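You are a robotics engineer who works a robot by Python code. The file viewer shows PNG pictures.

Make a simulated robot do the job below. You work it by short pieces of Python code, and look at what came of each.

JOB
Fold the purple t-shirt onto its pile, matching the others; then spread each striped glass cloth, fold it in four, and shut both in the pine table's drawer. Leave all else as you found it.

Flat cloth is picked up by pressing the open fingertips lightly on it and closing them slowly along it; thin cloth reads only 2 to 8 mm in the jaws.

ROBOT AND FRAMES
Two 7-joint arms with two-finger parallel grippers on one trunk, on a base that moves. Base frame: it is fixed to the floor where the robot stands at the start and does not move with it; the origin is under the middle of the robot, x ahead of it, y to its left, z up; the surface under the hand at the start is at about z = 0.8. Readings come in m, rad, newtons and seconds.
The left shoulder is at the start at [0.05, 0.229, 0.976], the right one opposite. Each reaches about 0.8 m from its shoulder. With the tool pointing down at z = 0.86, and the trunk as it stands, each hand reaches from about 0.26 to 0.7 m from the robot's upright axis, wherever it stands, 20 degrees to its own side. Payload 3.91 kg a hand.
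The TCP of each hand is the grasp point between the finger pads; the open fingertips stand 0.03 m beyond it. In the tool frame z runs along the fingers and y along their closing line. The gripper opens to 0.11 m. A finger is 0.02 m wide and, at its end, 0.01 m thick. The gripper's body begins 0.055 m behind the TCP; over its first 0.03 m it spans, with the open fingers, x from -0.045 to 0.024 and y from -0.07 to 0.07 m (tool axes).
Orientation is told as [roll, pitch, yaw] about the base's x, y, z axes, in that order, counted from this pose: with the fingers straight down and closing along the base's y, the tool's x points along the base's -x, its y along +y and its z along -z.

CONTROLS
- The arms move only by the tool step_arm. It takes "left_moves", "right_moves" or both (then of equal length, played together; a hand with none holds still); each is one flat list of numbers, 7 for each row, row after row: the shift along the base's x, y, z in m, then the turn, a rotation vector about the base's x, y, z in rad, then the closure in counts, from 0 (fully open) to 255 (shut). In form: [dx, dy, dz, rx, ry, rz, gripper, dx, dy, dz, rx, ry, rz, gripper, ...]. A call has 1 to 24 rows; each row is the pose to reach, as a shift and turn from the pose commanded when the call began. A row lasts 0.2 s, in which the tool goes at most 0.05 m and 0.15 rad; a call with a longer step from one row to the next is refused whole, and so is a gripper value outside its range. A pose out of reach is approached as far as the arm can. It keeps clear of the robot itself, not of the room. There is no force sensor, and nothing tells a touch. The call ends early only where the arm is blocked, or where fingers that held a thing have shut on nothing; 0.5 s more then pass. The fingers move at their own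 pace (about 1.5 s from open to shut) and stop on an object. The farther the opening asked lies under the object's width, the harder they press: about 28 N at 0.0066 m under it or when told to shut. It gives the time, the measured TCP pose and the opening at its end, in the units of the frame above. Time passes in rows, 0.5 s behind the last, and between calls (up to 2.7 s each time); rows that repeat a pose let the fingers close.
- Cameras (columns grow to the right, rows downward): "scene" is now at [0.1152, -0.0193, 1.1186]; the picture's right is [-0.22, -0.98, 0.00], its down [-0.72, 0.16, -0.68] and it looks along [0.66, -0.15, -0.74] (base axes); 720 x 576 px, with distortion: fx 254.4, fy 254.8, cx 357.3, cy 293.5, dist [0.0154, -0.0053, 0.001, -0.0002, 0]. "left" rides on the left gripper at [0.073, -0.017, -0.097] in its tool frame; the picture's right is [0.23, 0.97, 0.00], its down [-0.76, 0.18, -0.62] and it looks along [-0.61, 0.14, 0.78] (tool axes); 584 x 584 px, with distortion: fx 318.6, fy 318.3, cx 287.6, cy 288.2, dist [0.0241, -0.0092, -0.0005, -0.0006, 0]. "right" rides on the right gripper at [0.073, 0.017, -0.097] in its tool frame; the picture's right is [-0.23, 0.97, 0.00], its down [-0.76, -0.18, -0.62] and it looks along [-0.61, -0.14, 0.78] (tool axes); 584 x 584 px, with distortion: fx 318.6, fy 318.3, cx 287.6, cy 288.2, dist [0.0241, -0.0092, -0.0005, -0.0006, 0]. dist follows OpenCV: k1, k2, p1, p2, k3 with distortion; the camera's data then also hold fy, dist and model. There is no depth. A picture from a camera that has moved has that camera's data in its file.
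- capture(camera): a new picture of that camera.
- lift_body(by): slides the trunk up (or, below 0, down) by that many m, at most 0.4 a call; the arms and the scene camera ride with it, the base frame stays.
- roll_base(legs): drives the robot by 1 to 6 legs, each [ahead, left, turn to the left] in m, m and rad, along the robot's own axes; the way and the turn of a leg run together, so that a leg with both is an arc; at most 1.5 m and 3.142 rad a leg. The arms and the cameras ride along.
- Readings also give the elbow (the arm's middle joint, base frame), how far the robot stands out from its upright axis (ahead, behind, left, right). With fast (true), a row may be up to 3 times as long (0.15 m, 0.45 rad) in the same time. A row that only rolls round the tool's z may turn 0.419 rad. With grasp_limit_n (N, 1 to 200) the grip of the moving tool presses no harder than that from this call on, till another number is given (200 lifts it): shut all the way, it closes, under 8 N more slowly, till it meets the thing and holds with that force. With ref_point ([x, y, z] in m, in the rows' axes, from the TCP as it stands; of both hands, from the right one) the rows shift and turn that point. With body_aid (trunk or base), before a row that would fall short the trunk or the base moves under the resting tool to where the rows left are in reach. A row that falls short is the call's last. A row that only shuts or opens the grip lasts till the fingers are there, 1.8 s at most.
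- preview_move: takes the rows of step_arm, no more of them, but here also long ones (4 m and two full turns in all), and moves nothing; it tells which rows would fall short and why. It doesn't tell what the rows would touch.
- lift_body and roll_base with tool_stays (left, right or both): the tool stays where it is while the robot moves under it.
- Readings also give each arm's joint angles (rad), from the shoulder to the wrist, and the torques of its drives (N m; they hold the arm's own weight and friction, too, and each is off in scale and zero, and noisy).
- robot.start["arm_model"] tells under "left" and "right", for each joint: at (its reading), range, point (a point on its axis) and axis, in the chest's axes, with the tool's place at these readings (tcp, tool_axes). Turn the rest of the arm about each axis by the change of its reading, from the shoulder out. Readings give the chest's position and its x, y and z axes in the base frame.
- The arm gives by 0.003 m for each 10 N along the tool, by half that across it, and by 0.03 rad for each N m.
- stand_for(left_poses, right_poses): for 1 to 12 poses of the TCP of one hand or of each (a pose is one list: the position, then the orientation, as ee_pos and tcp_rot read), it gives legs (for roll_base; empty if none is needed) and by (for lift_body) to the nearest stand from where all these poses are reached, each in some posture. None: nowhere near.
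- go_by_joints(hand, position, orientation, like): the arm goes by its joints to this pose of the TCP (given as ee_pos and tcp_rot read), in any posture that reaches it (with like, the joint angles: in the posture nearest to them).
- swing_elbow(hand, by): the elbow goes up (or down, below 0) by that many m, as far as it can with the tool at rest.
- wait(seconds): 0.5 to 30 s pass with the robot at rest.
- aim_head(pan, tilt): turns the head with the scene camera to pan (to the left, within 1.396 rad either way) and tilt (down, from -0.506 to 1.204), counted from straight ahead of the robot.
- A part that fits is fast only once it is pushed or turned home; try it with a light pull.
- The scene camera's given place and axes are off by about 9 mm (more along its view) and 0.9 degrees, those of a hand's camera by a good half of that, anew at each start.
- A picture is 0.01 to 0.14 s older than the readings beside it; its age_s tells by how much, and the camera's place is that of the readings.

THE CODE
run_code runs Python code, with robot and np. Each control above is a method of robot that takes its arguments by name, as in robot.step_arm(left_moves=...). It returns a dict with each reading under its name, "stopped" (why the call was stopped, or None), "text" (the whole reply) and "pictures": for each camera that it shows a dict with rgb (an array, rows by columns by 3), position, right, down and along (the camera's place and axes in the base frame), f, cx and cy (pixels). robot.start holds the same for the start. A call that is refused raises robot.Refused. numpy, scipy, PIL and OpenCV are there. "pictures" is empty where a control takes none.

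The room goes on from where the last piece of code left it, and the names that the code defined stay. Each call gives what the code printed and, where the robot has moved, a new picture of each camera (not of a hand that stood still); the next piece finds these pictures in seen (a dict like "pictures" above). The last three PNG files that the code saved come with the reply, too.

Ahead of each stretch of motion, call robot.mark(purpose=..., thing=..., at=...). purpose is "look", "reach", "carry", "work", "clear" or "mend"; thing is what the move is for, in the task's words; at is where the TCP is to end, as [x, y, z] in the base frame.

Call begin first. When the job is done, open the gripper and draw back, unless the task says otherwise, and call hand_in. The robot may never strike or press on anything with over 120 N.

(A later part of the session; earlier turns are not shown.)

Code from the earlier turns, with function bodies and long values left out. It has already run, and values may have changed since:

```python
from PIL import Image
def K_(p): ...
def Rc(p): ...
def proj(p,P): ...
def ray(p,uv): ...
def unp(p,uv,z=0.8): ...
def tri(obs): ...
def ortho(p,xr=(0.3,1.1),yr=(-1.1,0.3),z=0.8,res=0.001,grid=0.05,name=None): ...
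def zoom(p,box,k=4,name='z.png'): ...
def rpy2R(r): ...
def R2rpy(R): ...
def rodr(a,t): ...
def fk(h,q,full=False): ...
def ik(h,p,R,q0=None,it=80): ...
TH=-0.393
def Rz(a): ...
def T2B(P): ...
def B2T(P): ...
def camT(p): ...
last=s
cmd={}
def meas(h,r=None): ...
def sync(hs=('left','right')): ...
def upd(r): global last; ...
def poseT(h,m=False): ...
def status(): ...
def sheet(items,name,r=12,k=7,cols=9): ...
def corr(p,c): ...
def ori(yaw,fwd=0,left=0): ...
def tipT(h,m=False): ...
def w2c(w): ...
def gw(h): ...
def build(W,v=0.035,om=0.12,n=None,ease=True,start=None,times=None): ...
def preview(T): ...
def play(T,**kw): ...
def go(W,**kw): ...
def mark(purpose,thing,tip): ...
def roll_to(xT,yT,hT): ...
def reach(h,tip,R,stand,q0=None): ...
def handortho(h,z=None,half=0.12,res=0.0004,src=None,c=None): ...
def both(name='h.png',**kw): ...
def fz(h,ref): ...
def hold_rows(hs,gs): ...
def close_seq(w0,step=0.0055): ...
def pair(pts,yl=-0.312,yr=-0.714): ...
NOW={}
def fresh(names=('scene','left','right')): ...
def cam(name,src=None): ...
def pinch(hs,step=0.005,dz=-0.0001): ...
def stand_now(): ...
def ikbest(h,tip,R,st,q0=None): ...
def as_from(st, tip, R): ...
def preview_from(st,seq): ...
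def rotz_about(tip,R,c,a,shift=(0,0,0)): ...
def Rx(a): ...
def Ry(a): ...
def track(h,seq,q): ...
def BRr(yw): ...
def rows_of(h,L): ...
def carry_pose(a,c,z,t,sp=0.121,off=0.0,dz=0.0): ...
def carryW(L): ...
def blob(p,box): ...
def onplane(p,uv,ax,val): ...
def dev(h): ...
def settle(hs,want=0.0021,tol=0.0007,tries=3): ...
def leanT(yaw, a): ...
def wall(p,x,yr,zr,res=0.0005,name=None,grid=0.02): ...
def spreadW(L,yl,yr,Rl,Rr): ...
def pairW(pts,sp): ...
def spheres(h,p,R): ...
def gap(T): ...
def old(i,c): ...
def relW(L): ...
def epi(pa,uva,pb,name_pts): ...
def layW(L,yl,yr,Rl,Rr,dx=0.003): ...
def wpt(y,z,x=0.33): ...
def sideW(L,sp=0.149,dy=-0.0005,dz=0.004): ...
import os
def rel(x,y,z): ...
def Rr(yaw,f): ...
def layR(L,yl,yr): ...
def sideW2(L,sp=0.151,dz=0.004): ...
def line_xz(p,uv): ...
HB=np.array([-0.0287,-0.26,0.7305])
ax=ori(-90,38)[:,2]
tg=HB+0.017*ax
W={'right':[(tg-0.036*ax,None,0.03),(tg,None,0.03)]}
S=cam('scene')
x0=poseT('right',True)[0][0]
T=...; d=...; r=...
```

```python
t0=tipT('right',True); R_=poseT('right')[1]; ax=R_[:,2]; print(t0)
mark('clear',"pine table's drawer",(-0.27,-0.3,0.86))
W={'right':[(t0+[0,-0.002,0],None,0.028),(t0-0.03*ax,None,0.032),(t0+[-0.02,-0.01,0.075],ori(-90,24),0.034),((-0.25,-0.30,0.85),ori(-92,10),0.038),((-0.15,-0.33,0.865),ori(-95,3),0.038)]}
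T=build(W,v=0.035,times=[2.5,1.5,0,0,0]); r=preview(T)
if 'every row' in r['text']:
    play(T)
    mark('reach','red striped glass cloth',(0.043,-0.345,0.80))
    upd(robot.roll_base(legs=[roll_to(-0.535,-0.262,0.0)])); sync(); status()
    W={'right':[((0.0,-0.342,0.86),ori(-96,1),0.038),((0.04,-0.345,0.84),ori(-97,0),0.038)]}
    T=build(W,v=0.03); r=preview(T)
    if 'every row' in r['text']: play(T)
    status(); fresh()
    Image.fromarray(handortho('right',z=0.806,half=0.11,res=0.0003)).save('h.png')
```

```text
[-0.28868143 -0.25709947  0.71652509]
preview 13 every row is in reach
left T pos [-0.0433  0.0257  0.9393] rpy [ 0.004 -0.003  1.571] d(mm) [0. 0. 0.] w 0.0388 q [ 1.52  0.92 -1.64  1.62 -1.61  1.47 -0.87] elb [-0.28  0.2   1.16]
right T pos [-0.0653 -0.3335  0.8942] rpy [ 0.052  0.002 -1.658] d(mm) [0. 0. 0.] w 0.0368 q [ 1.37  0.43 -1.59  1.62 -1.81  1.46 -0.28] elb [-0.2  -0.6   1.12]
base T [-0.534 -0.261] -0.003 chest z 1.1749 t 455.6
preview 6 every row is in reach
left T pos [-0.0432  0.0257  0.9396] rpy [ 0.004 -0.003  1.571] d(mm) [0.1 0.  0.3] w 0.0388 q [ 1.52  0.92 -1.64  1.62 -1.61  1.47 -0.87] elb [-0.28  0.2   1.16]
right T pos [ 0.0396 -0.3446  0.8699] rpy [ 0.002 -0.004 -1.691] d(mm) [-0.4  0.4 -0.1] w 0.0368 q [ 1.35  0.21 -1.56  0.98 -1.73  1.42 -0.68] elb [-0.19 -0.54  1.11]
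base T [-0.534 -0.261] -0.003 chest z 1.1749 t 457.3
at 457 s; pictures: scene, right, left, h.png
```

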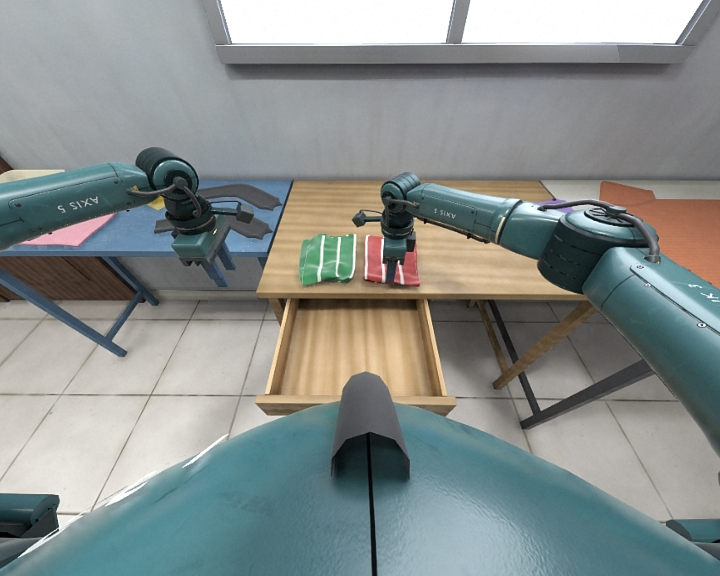

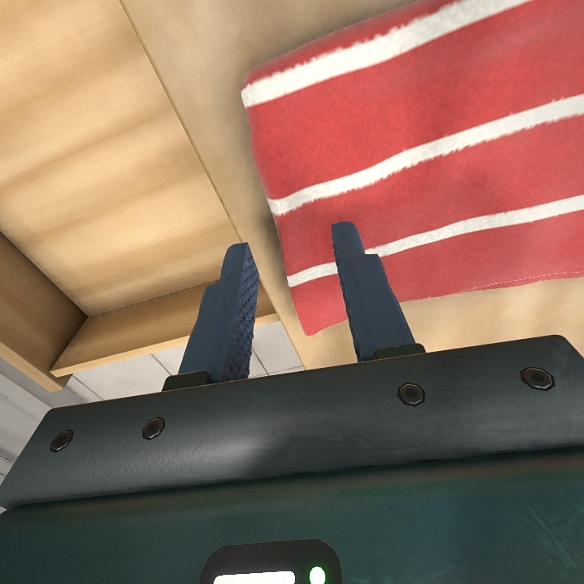

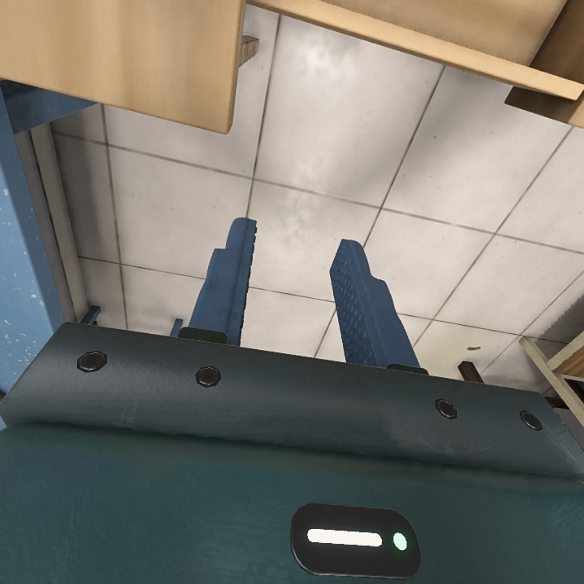

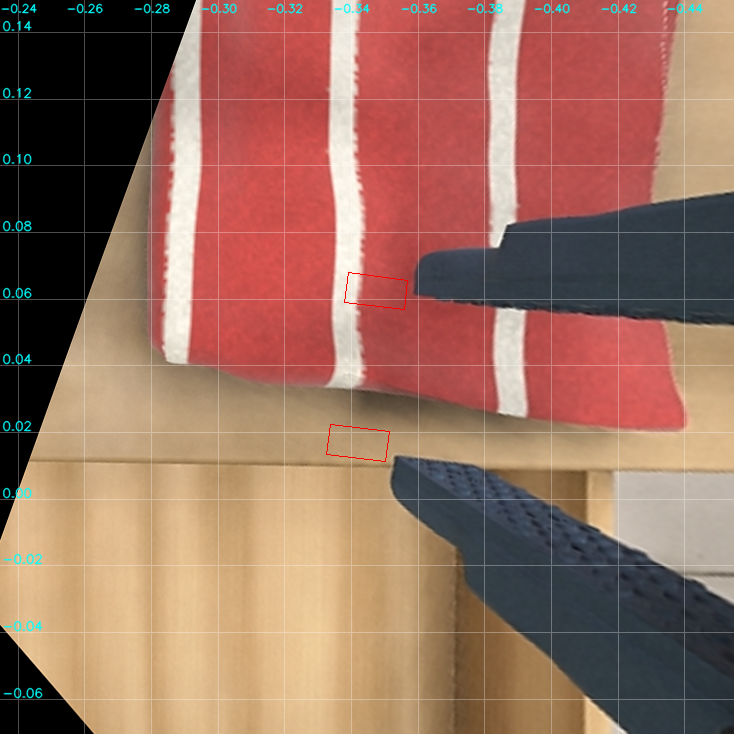

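```python
fs2=sorted(os.listdir('pics'),key=lambda s:(int(s.split('_')[0]),s))
cand=[int(f.split('_')[0]) for f in fs2 if f.endswith('_right.png') and int(f.split('_')[0])>550]
for i in cand:
    p=old(i,'right')
    if abs(p['position'][0]+0.16)<0.03 and abs(p['position'][2]-0.865)<0.03: side=p; print(i,p['position'].round(3)); break
for uv in ((490,238),(479,305),(505,205),(520,90),(526,110),(540,30)):
    print(uv,unp(side,uv,0.805).round(4))
zoom(side,(440,0,584,350),4,'z.png')
# drawer floor corner (front right) from the right camera and the scene camera
Rn=cam('right'); S=cam('scene')
for z in (0.68,0.69,0.70,0.71): print(z,unp(Rn,(88,315),z).round(4),unp(Rn,(255,282),z).round(4))
print('wall top inner', unp(Rn,(55,370),0.765).round(4), unp(Rn,(55,370),0.76).round(4), 'front top inner',unp(Rn,(10,352),0.775).round(4))
```

```text
575 [-0.135 -0.188  0.88 ]
(490, 238) [ 0.0443 -0.3087  0.805 ]
(479, 305) [ 0.0467 -0.3652  0.805 ]
(505, 205) [ 0.0553 -0.2924  0.805 ]
(520, 90) [ 0.0461 -0.2317  0.805 ]
(526, 110) [ 0.0566 -0.243   0.805 ]
(540, 30) [ 0.0541 -0.2116  0.805 ]
0.68 [-0.2561 -0.4447  0.68  ] [-0.0431 -0.4671  0.68  ]
0.69 [-0.2448 -0.4387  0.69  ] [-0.0392 -0.4603  0.69  ]
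0.7 [-0.2335 -0.4327  0.7   ] [-0.0354 -0.4535  0.7   ]
0.71 [-0.2222 -0.4267  0.71  ] [-0.0315 -0.4467  0.71  ]
wall top inner [-0.2449 -0.4442  0.765 ] [-0.2526 -0.4484  0.76  ] front top inner [-0.247  -0.4011  0.775 ]
at 457 s; pictures: z.png
```

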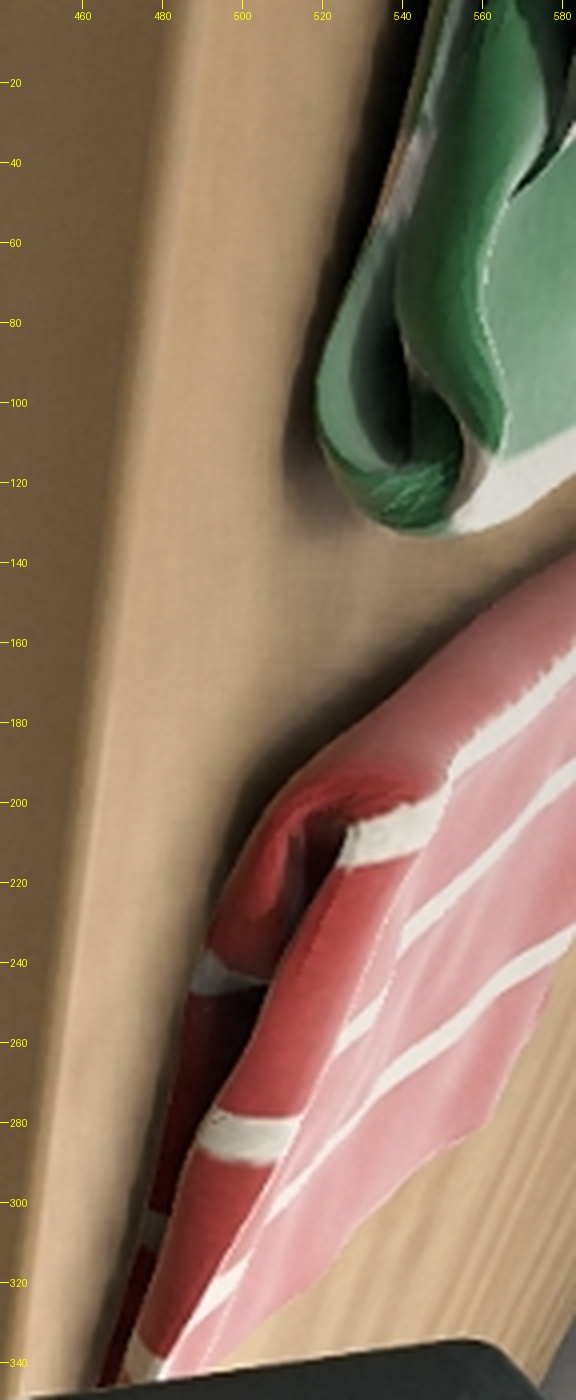

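```python
def scoop(h,w1=0.012,step=0.004,frac=0.8):
    p,R=poseT(h); w0=gw(h); n=int(np.ceil((w0-w1)/step)); u=R[:,1]*np.sign(R[0,1])
    L=[(p+u*frac*(w0-w)/2,R,w2c(w)) for w in np.linspace(w0,w1,n+1)[1:]]
    L.append((L[-1][0],R,255.)); return play({h:L})
go({'right':[((0.0485,-0.352,0.822),None,0.046),((0.0485,-0.352,0.8035),None,0.046)]},v=0.012)
settle(['right'],want=0.0024,tol=0.001); fresh(['right']); zoom(NOW['right'],(150,60,450,390),3,'z.png')
scoop('right'); status(); fresh(); zoom(NOW['right'],(150,60,450,390),3,'z2.png')
```

```text
dev {'right': np.float64(2.3)}
left T pos [-0.0439  0.0257  0.9398] rpy [ 0.002 -0.003  1.571] d(mm) [-0.6  0.1  0.5] w 0.0388 q [ 1.52  0.92 -1.64  1.62 -1.61  1.47 -0.87] elb [-0.28  0.2   1.16]
right T pos [ 0.0625 -0.353   0.8364] rpy [ 0.007 -0.005 -1.689] d(mm) [0.5 0.7 2.9] w 0.004 q [ 1.31  0.12 -1.57  0.73 -1.73  1.35 -0.83] elb [-0.19 -0.51  1.09]
base T [-0.534 -0.261] -0.003 chest z 1.1749 t 461.4
at 461 s; pictures: scene, right, z.png, z2.png
```

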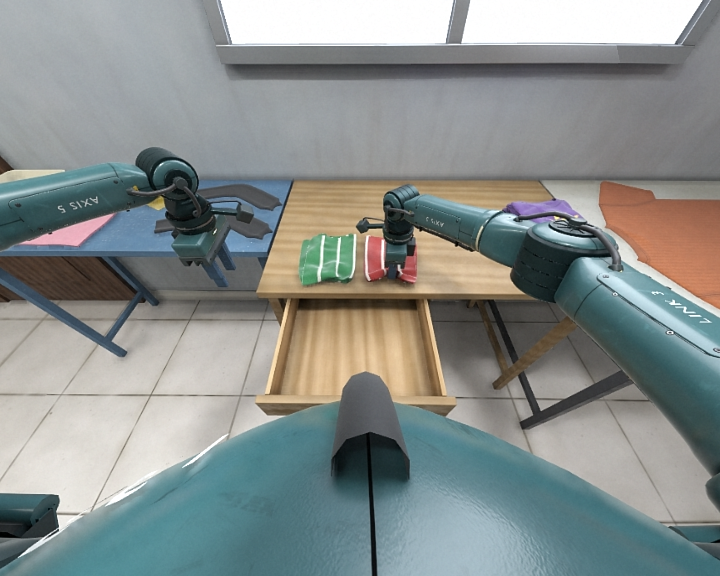

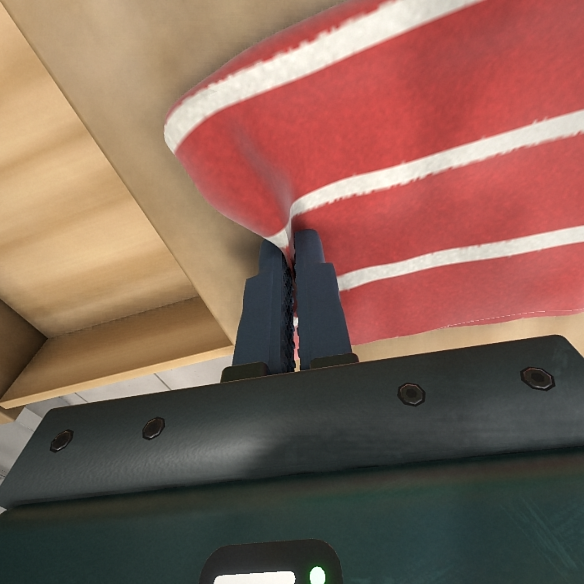

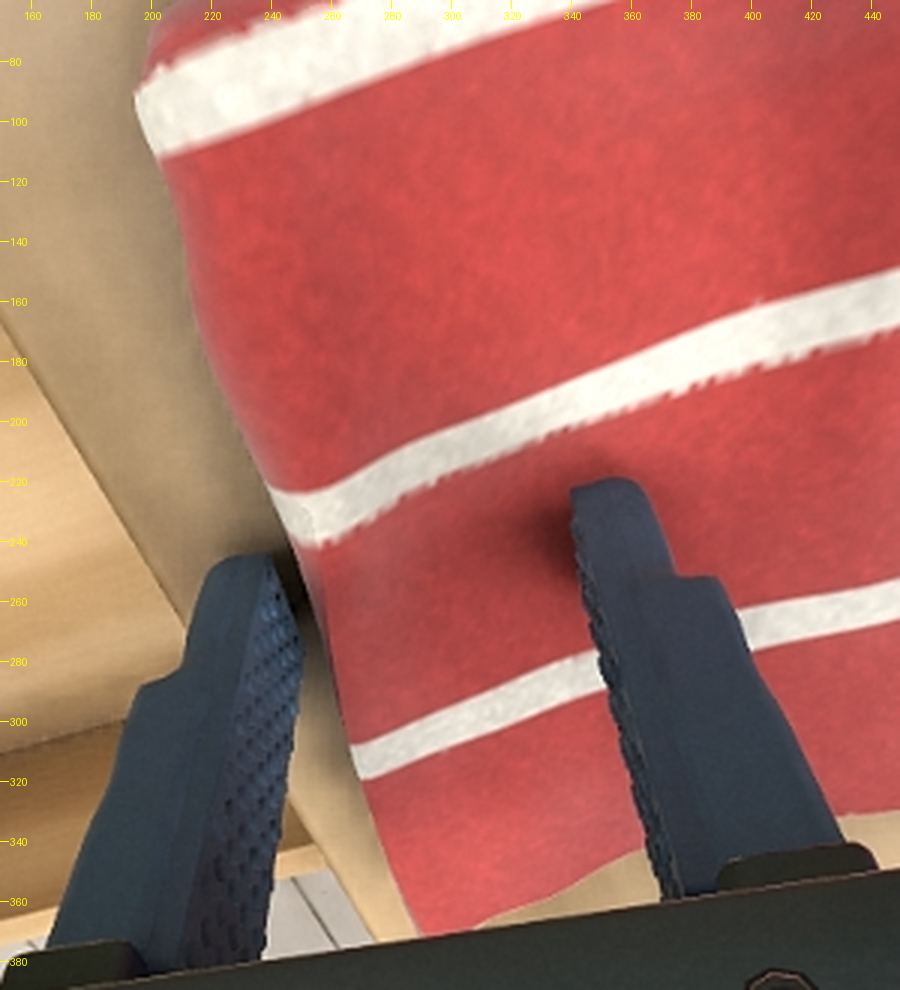

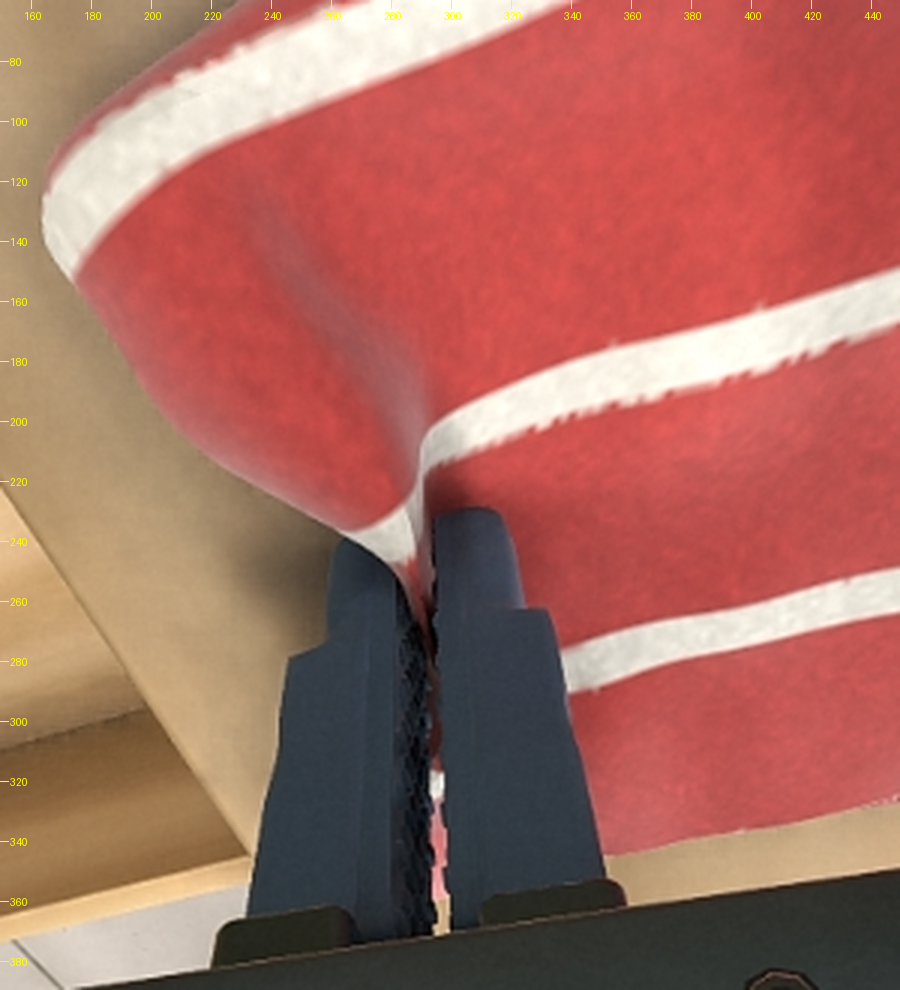

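```python
mark('carry','red striped glass cloth',(-0.195,-0.345,0.705))
t=tipT('right')
go({'right':[((t[0]-0.002,t[1],0.82),None,None),((t[0]-0.02,t[1],0.842),ori(-94,4),None)]},v=0.015); status(); fresh()
ims=[robot.capture(camera='scene')['pictures']['scene'] for i in range(5)]
p=dict(ims[0]); p['rgb']=np.mean([i['rgb'] for i in ims],axis=0).astype(np.uint8)
zoom(p,(345,225,440,310),11,'z.png'); zoom(NOW['right'],(120,60,450,390),3,'z2.png')
```

```text
left T pos [-0.0436  0.0258  0.9396] rpy [ 0.004 -0.003  1.571] d(mm) [-0.3  0.1  0.3] w 0.0388 q [ 1.52  0.92 -1.64  1.62 -1.61  1.47 -0.87] elb [-0.28  0.2   1.16]
right T pos [ 0.0401 -0.354   0.8721] rpy [ 0.07   0.004 -1.639] d(mm) [ 0.2 -0.4  0.2] w 0.004 q [ 1.36  0.28 -1.58  1.09 -1.77  1.37 -0.67] elb [-0.19 -0.56  1.11]
base T [-0.534 -0.261] -0.003 chest z 1.1749 t 462.9
at 463 s; pictures: scene, right, z.png, z2.png
```

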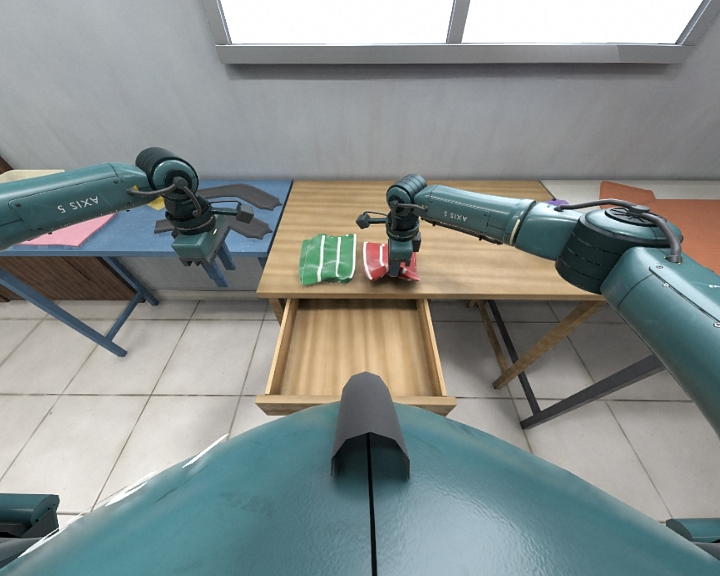

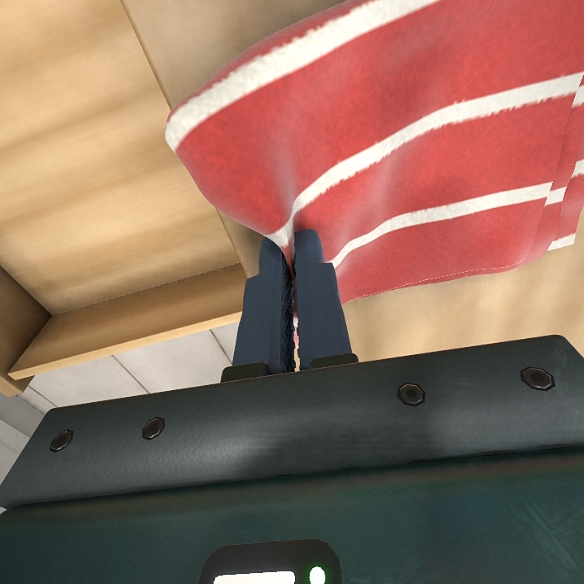

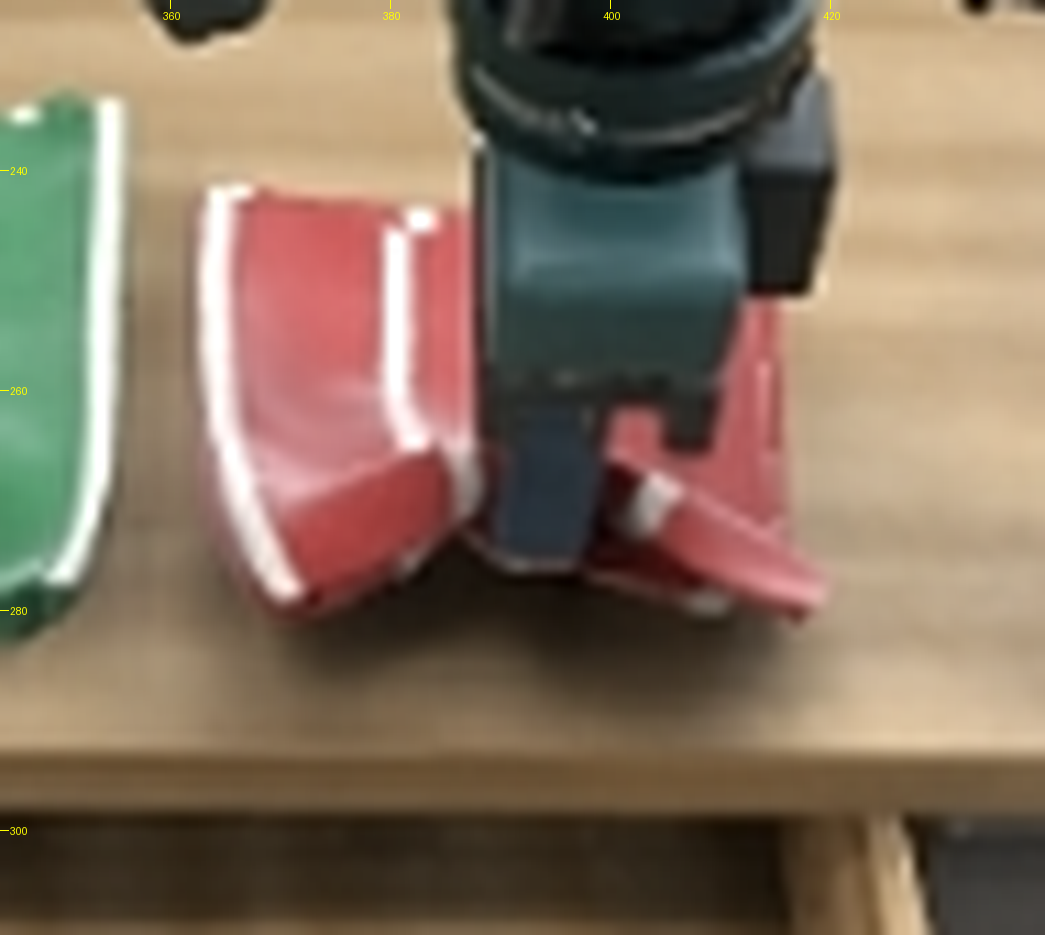

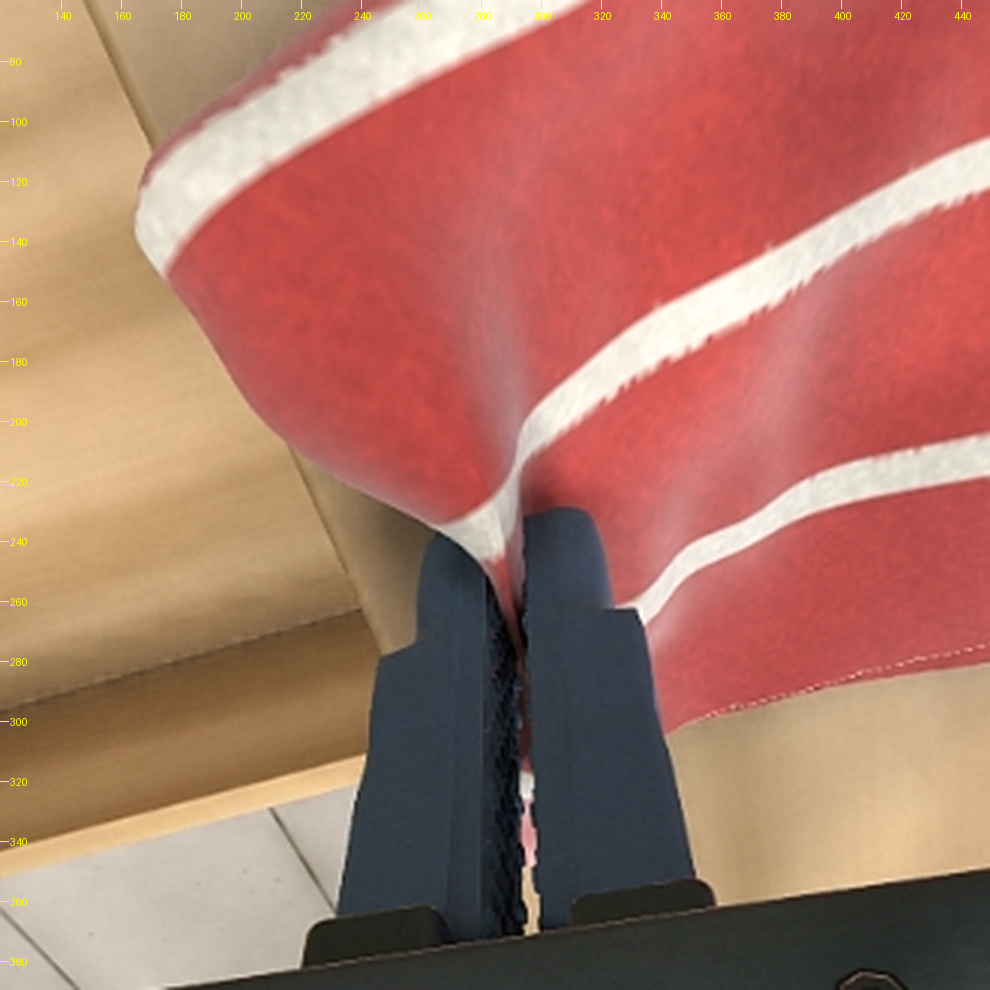

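```python
W={'right':[((-0.03,-0.347,0.828),ori(-93,8),None),((-0.10,-0.343,0.788),ori(-92,6),None),((-0.16,-0.343,0.742),ori(-92,2),None),((-0.192,-0.343,0.712),ori(-92,0),None)]}
T=build(W,v=0.018); r=preview(T)
if 'every row' in r['text']:
    play(T); status(); fresh()
    Image.fromarray(handortho('right',z=0.70,half=0.2,res=0.0005)).save('h.png')
    zoom(NOW['scene'],(250,280,470,430),5,'z.png')
```

```text
preview 17 every row is in reach
left T pos [-0.0436  0.0258  0.9396] rpy [ 0.004 -0.003  1.571] d(mm) [-0.3  0.1  0.3] w 0.0388 q [ 1.52  0.92 -1.64  1.62 -1.61  1.47 -0.87] elb [-0.28  0.2   1.16]
right T pos [-0.1926 -0.3426  0.7423] rpy [ 0.005  0.002 -1.607] d(mm) [-0.6  0.4  0.3] w 0.004 q [ 1.07  0.5  -1.8   1.81 -2.15  1.26 -0.07] elb [-0.24 -0.62  1.03]
base T [-0.534 -0.261] -0.003 chest z 1.1749 t 466.6
at 467 s; pictures: scene, right, h.png, z.png
```

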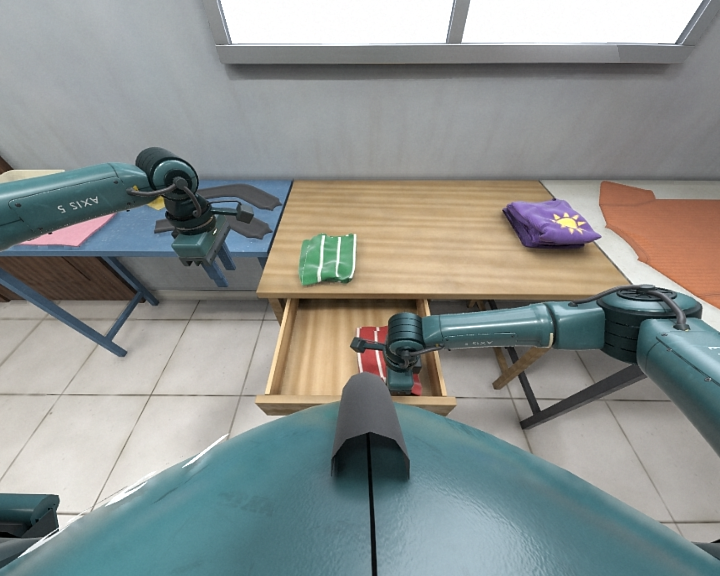

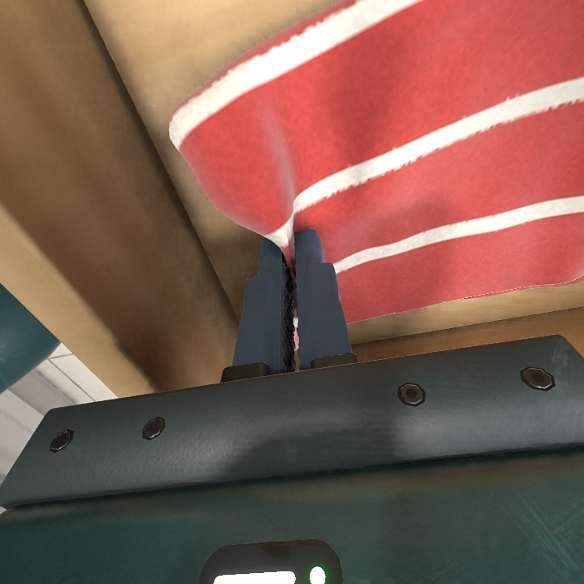

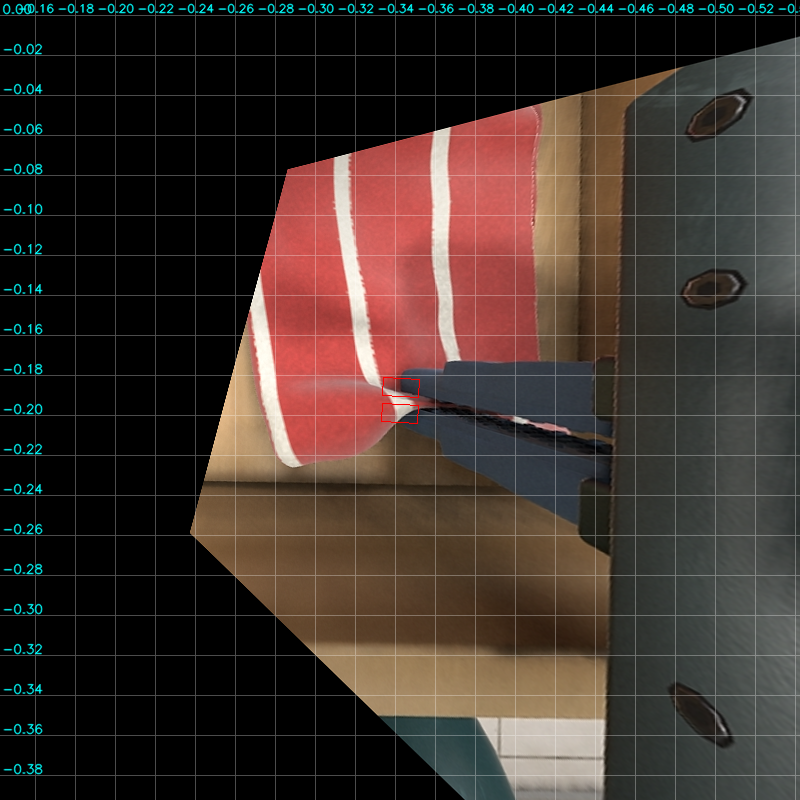

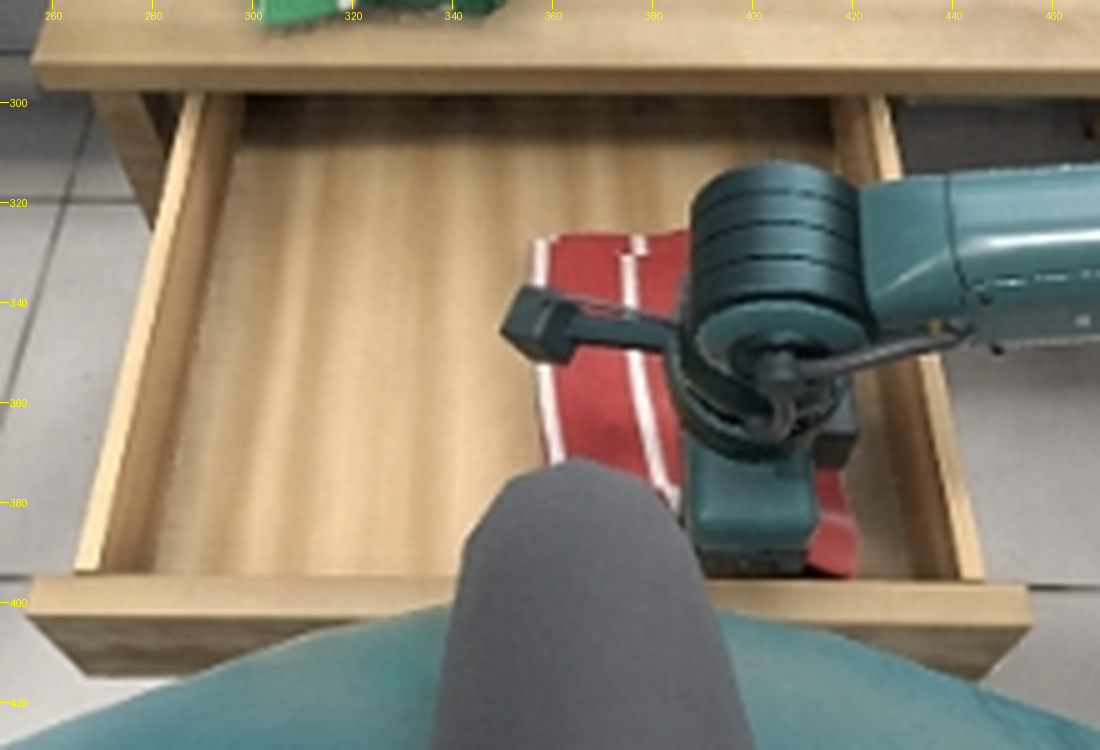

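```python
go({'right':[((-0.193,-0.344,0.703),None,None),((-0.201,-0.344,0.704),None,0.026)]},v=0.012,times=[1.5,3])
mark('reach','green striped glass cloth',(0.05,-0.175,0.80))
W={'right':[((-0.198,-0.344,0.75),None,0.026),((-0.195,-0.36,0.82),None,0.028),((-0.20,-0.46,0.87),ori(-90,8),0.03)],
   'left':[((-0.03,0.0,0.905),None,0.042),((0.005,-0.07,0.885),None,0.046),((0.048,-0.175,0.848),ori(90),0.048)]}
T=build(W,v=0.03); r=preview(T); print(gap(T).min())
if 'every row' in r['text']:
    play(T); status(); fresh()
    Image.fromarray(handortho('left',z=0.808,half=0.11,res=0.0003)).save('h.png')
    zoom(NOW['scene'],(250,220,470,430),5,'z.png')
```

```text
preview 10 every row is in reach
0.188
left T pos [ 0.0478 -0.1755  0.8776] rpy [0.002 0.002 1.569] d(mm) [-0.2 -0.5 -0.4] w 0.048 q [ 1.4   0.2  -1.64  0.94 -1.64  1.4  -0.83] elb [-0.18  0.01  1.12]
right T pos [-0.2039 -0.4604  0.9001] rpy [ 0.141  0.004 -1.567] d(mm) [ 0.2 -0.4  0.4] w 0.0288 q [ 1.33  1.03 -1.67  2.35 -2.01  1.41 -0.21] elb [-0.32 -0.75  1.13]
base T [-0.534 -0.261] -0.003 chest z 1.1745 t 470.7
at 471 s; pictures: scene, right, left, h.png, z.png
```

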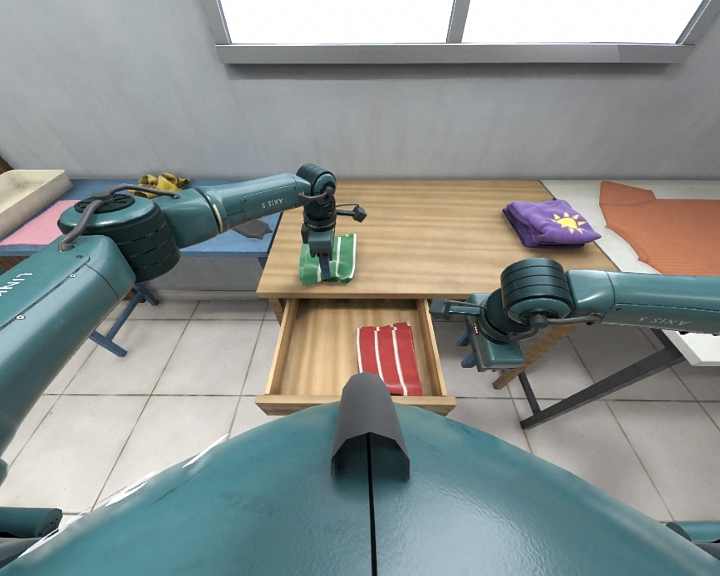

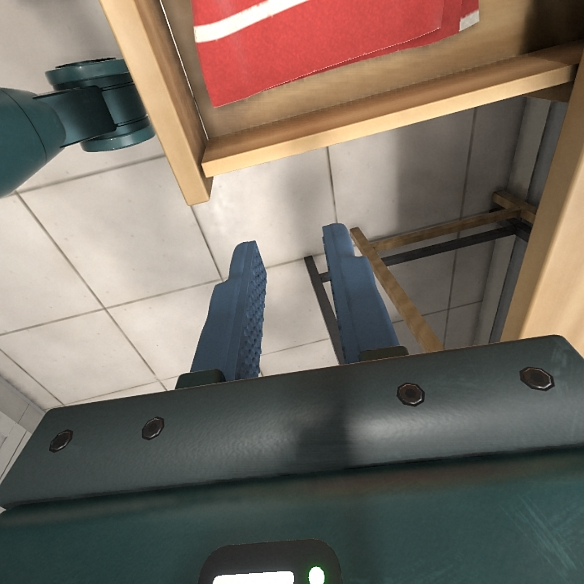

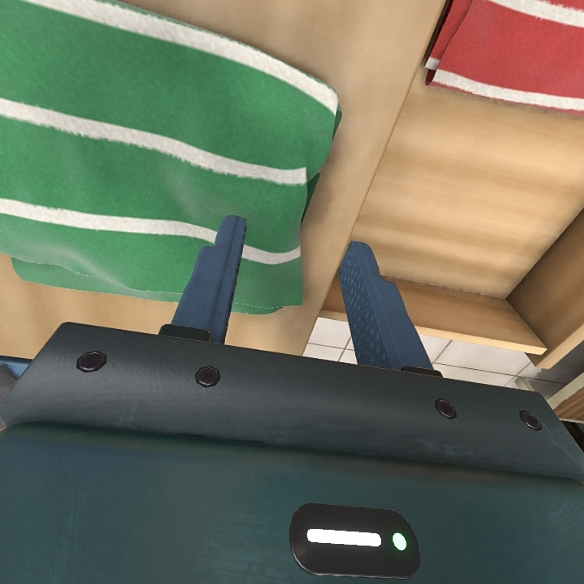

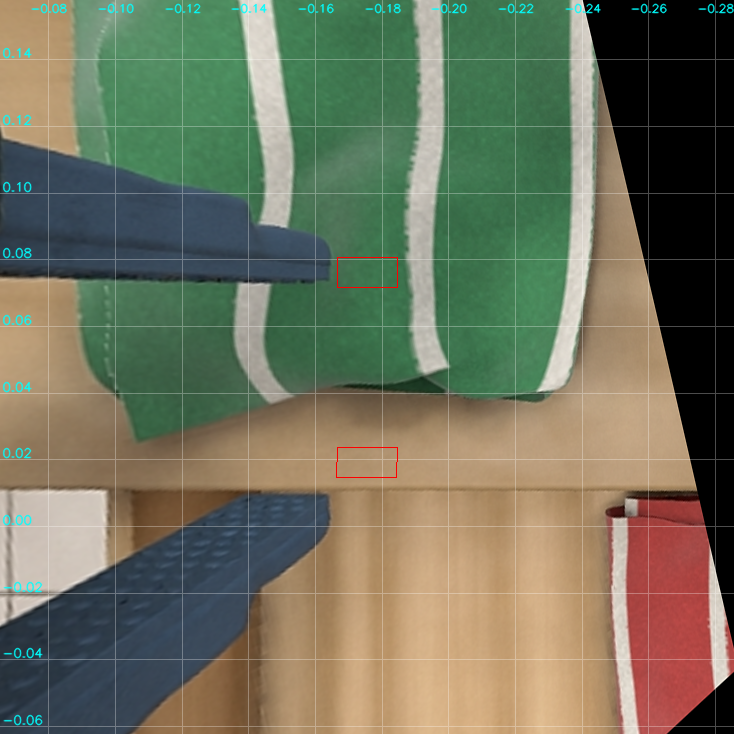

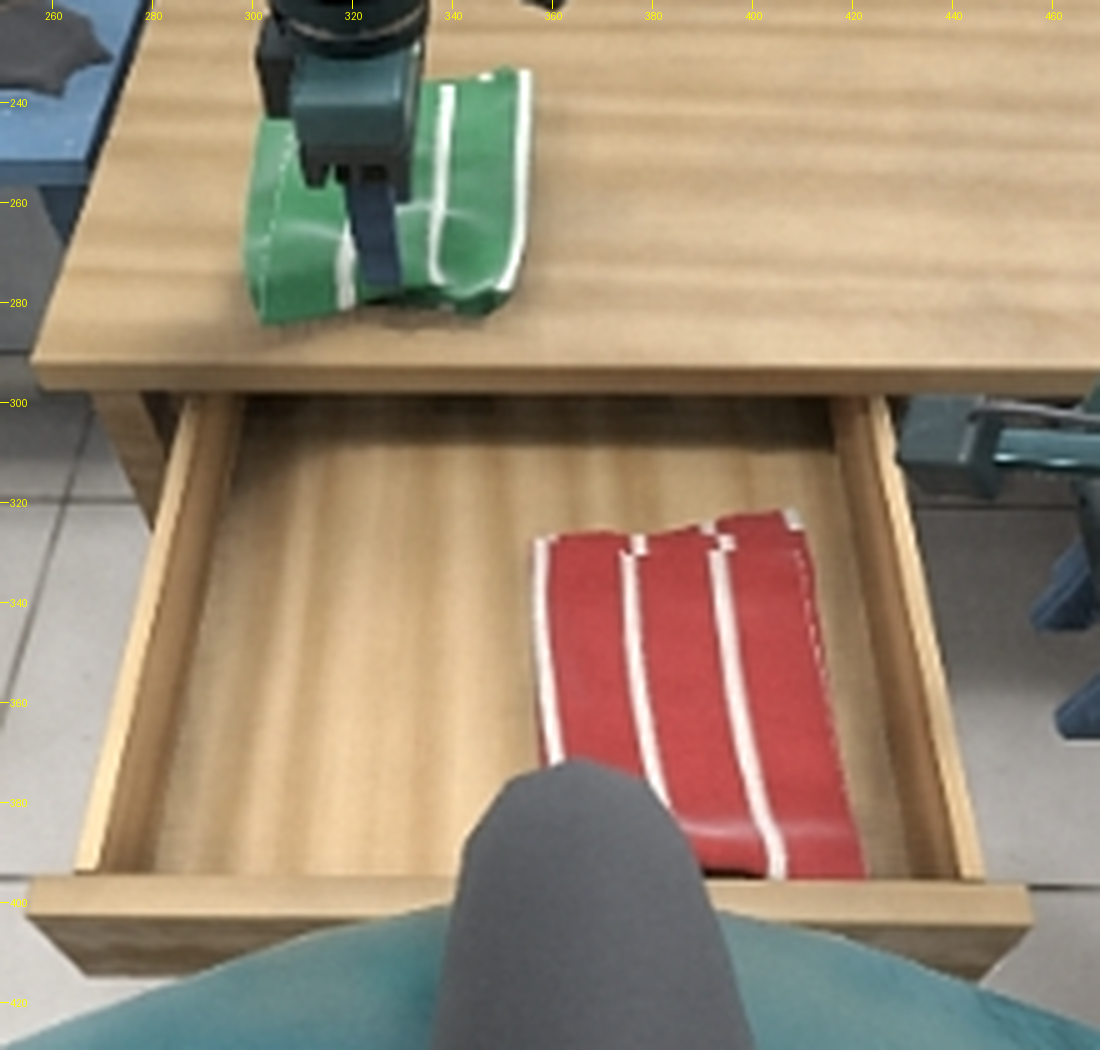

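```python
go({'left':[((0.0555,-0.171,0.822),None,0.047),((0.0555,-0.171,0.7993),None,0.047)]},v=0.012)
settle(['left'],want=0.0024,tol=0.001)
scoop('left'); status()
if last['left_grip_width']>0.002:
    mark('carry','green striped glass cloth',(-0.19,-0.163,0.70))
    t=tipT('left')
    go({'left':[((t[0]-0.002,t[1],0.816),None,None),((t[0]-0.02,t[1],0.838),ori(90,4),None)]},v=0.015); status()
fresh()
ims=[robot.capture(camera='scene')['pictures']['scene'] for i in range(5)]
p=dict(ims[0]); p['rgb']=np.mean([i['rgb'] for i in ims],axis=0).astype(np.uint8)
zoom(p,(280,225,375,310),11,'z.png'); zoom(NOW['left'],(100,60,450,390),3,'z2.png')
```

```text
dev {'left': np.float64(1.9)}
left T pos [ 0.0699 -0.1715  0.8321] rpy [0.002 0.002 1.567] d(mm) [ 0.4 -0.5  2.8] w 0.0068 q [ 1.32  0.07 -1.64  0.62 -1.65  1.32 -1.  ] elb [-0.19 -0.03  1.1 ]
right T pos [-0.2046 -0.4601  0.9001] rpy [ 0.141  0.004 -1.567] d(mm) [-0.4 -0.1  0.4] w 0.0288 q [ 1.33  1.03 -1.67  2.35 -2.01  1.42 -0.2 ] elb [-0.31 -0.75  1.13]
base T [-0.534 -0.261] -0.003 chest z 1.1745 t 479.0
left T pos [ 0.0472 -0.1711  0.8684] rpy [-0.07   0.     1.571] d(mm) [-0.2 -0.1  0.5] w 0.004 q [ 1.39  0.26 -1.66  1.03 -1.7   1.32 -0.76] elb [-0.19  0.02  1.12]
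right T pos [-0.2041 -0.4602  0.9   ] rpy [ 0.139  0.004 -1.567] d(mm) [ 0.  -0.2  0.3] w 0.0288 q [ 1.33  1.03 -1.67  2.35 -2.01  1.42 -0.2 ] elb [-0.31 -0.75  1.13]
base T [-0.534 -0.261] -0.003 chest z 1.1745 t 480.6
at 481 s; pictures: scene, left, z.png, z2.png
```

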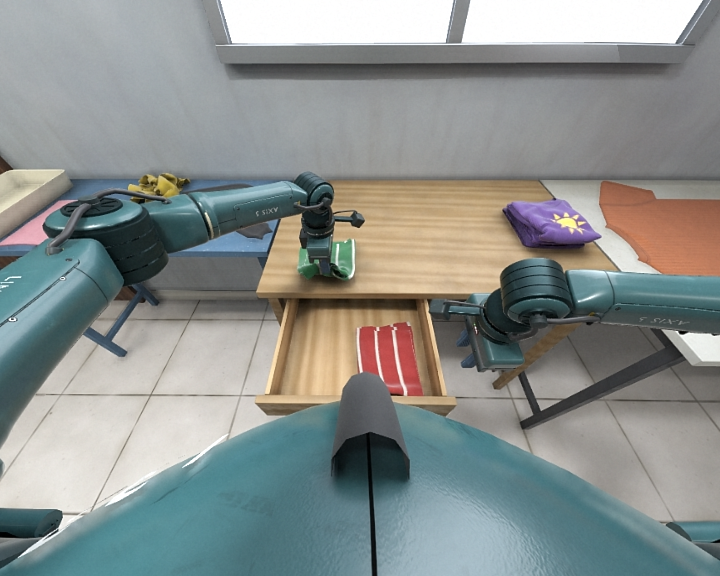

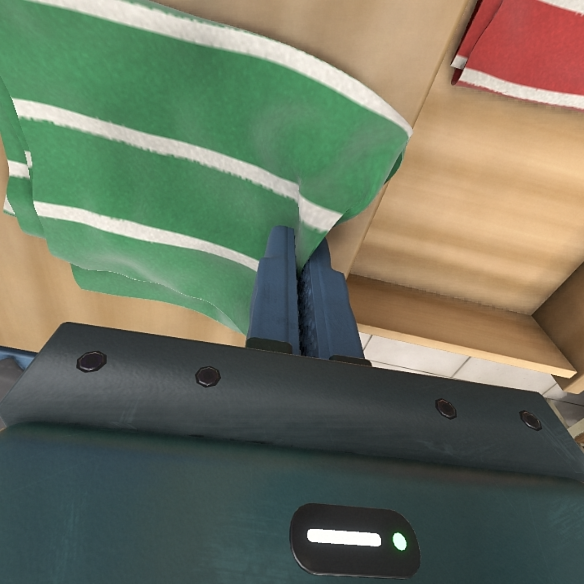

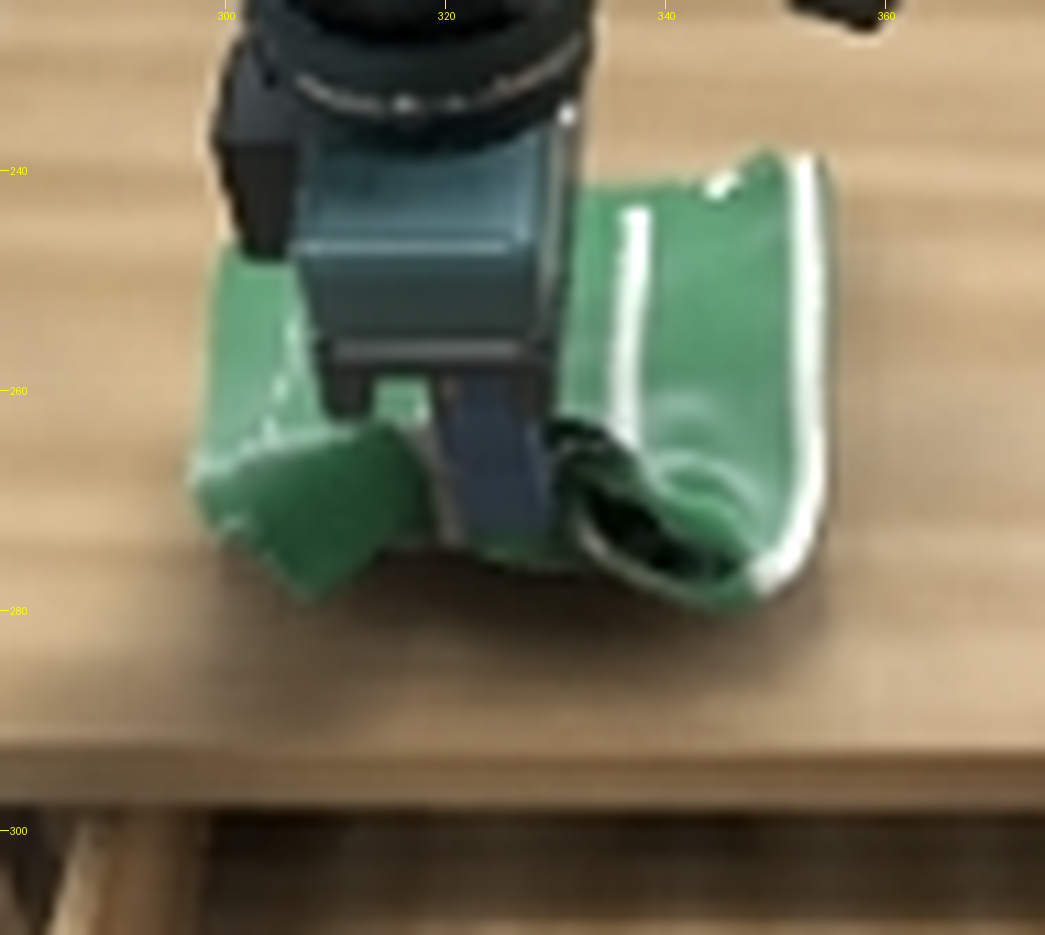

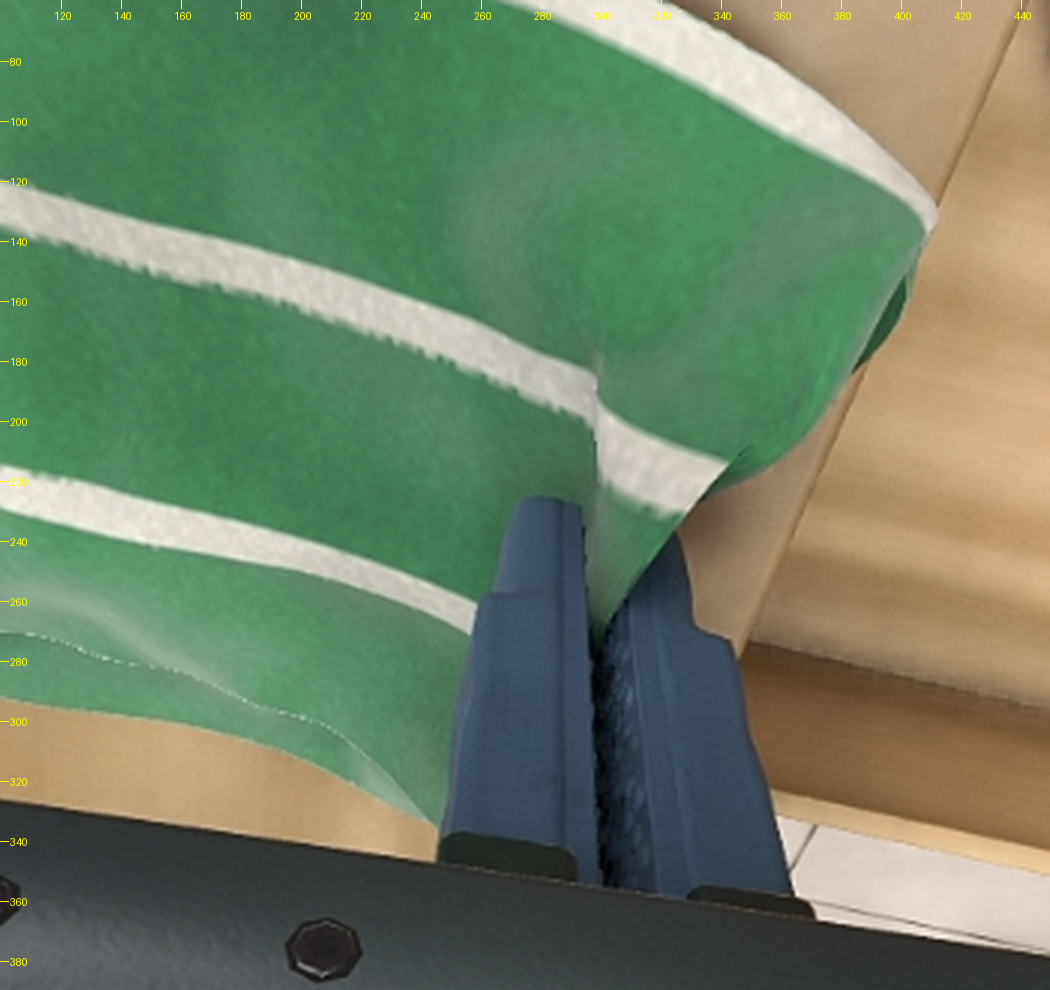

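```python
Lc=cam('left'); print('red corner',unp(Lc,(452,83),0.70).round(3),'wall top',unp(Lc,(573,375),0.765).round(3))
W={'left':[((-0.025,-0.169,0.825),ori(90,8),None),((-0.095,-0.167,0.785),ori(90,6),None),((-0.155,-0.167,0.74),ori(90,2),None),((-0.186,-0.167,0.709),ori(90,0),None)]}
T=build(W,v=0.018); r=preview(T); print(gap({'left':T['left'],'right':[poseT('right')]*len(T['left'])}).min())
if 'every row' in r['text']:
    play(T); status(); fresh()
    Image.fromarray(handortho('left',z=0.70,half=0.2,res=0.0005)).save('h.png')
    zoom(NOW['scene'],(250,280,470,430),5,'z.png')
```

```text
red corner [-0.037 -0.245  0.7  ] wall top [-0.241 -0.063  0.765]
preview 17 every row is in reach
0.131
left T pos [-0.1859 -0.1667  0.7388] rpy [0.    0.    1.571] d(mm) [ 0.1  0.3 -0.2] w 0.004 q [ 1.14  0.52 -1.89  1.8  -2.09  1.18 -0.11] elb [-0.23  0.1   1.05]
right T pos [-0.2042 -0.4601  0.8999] rpy [ 0.139  0.004 -1.567] d(mm) [-0.  -0.1  0.2] w 0.0288 q [ 1.33  1.03 -1.67  2.35 -2.01  1.42 -0.2 ] elb [-0.31 -0.75  1.13]
base T [-0.534 -0.261] -0.003 chest z 1.1746 t 484.4
at 484 s; pictures: scene, left, h.png, z.png
```

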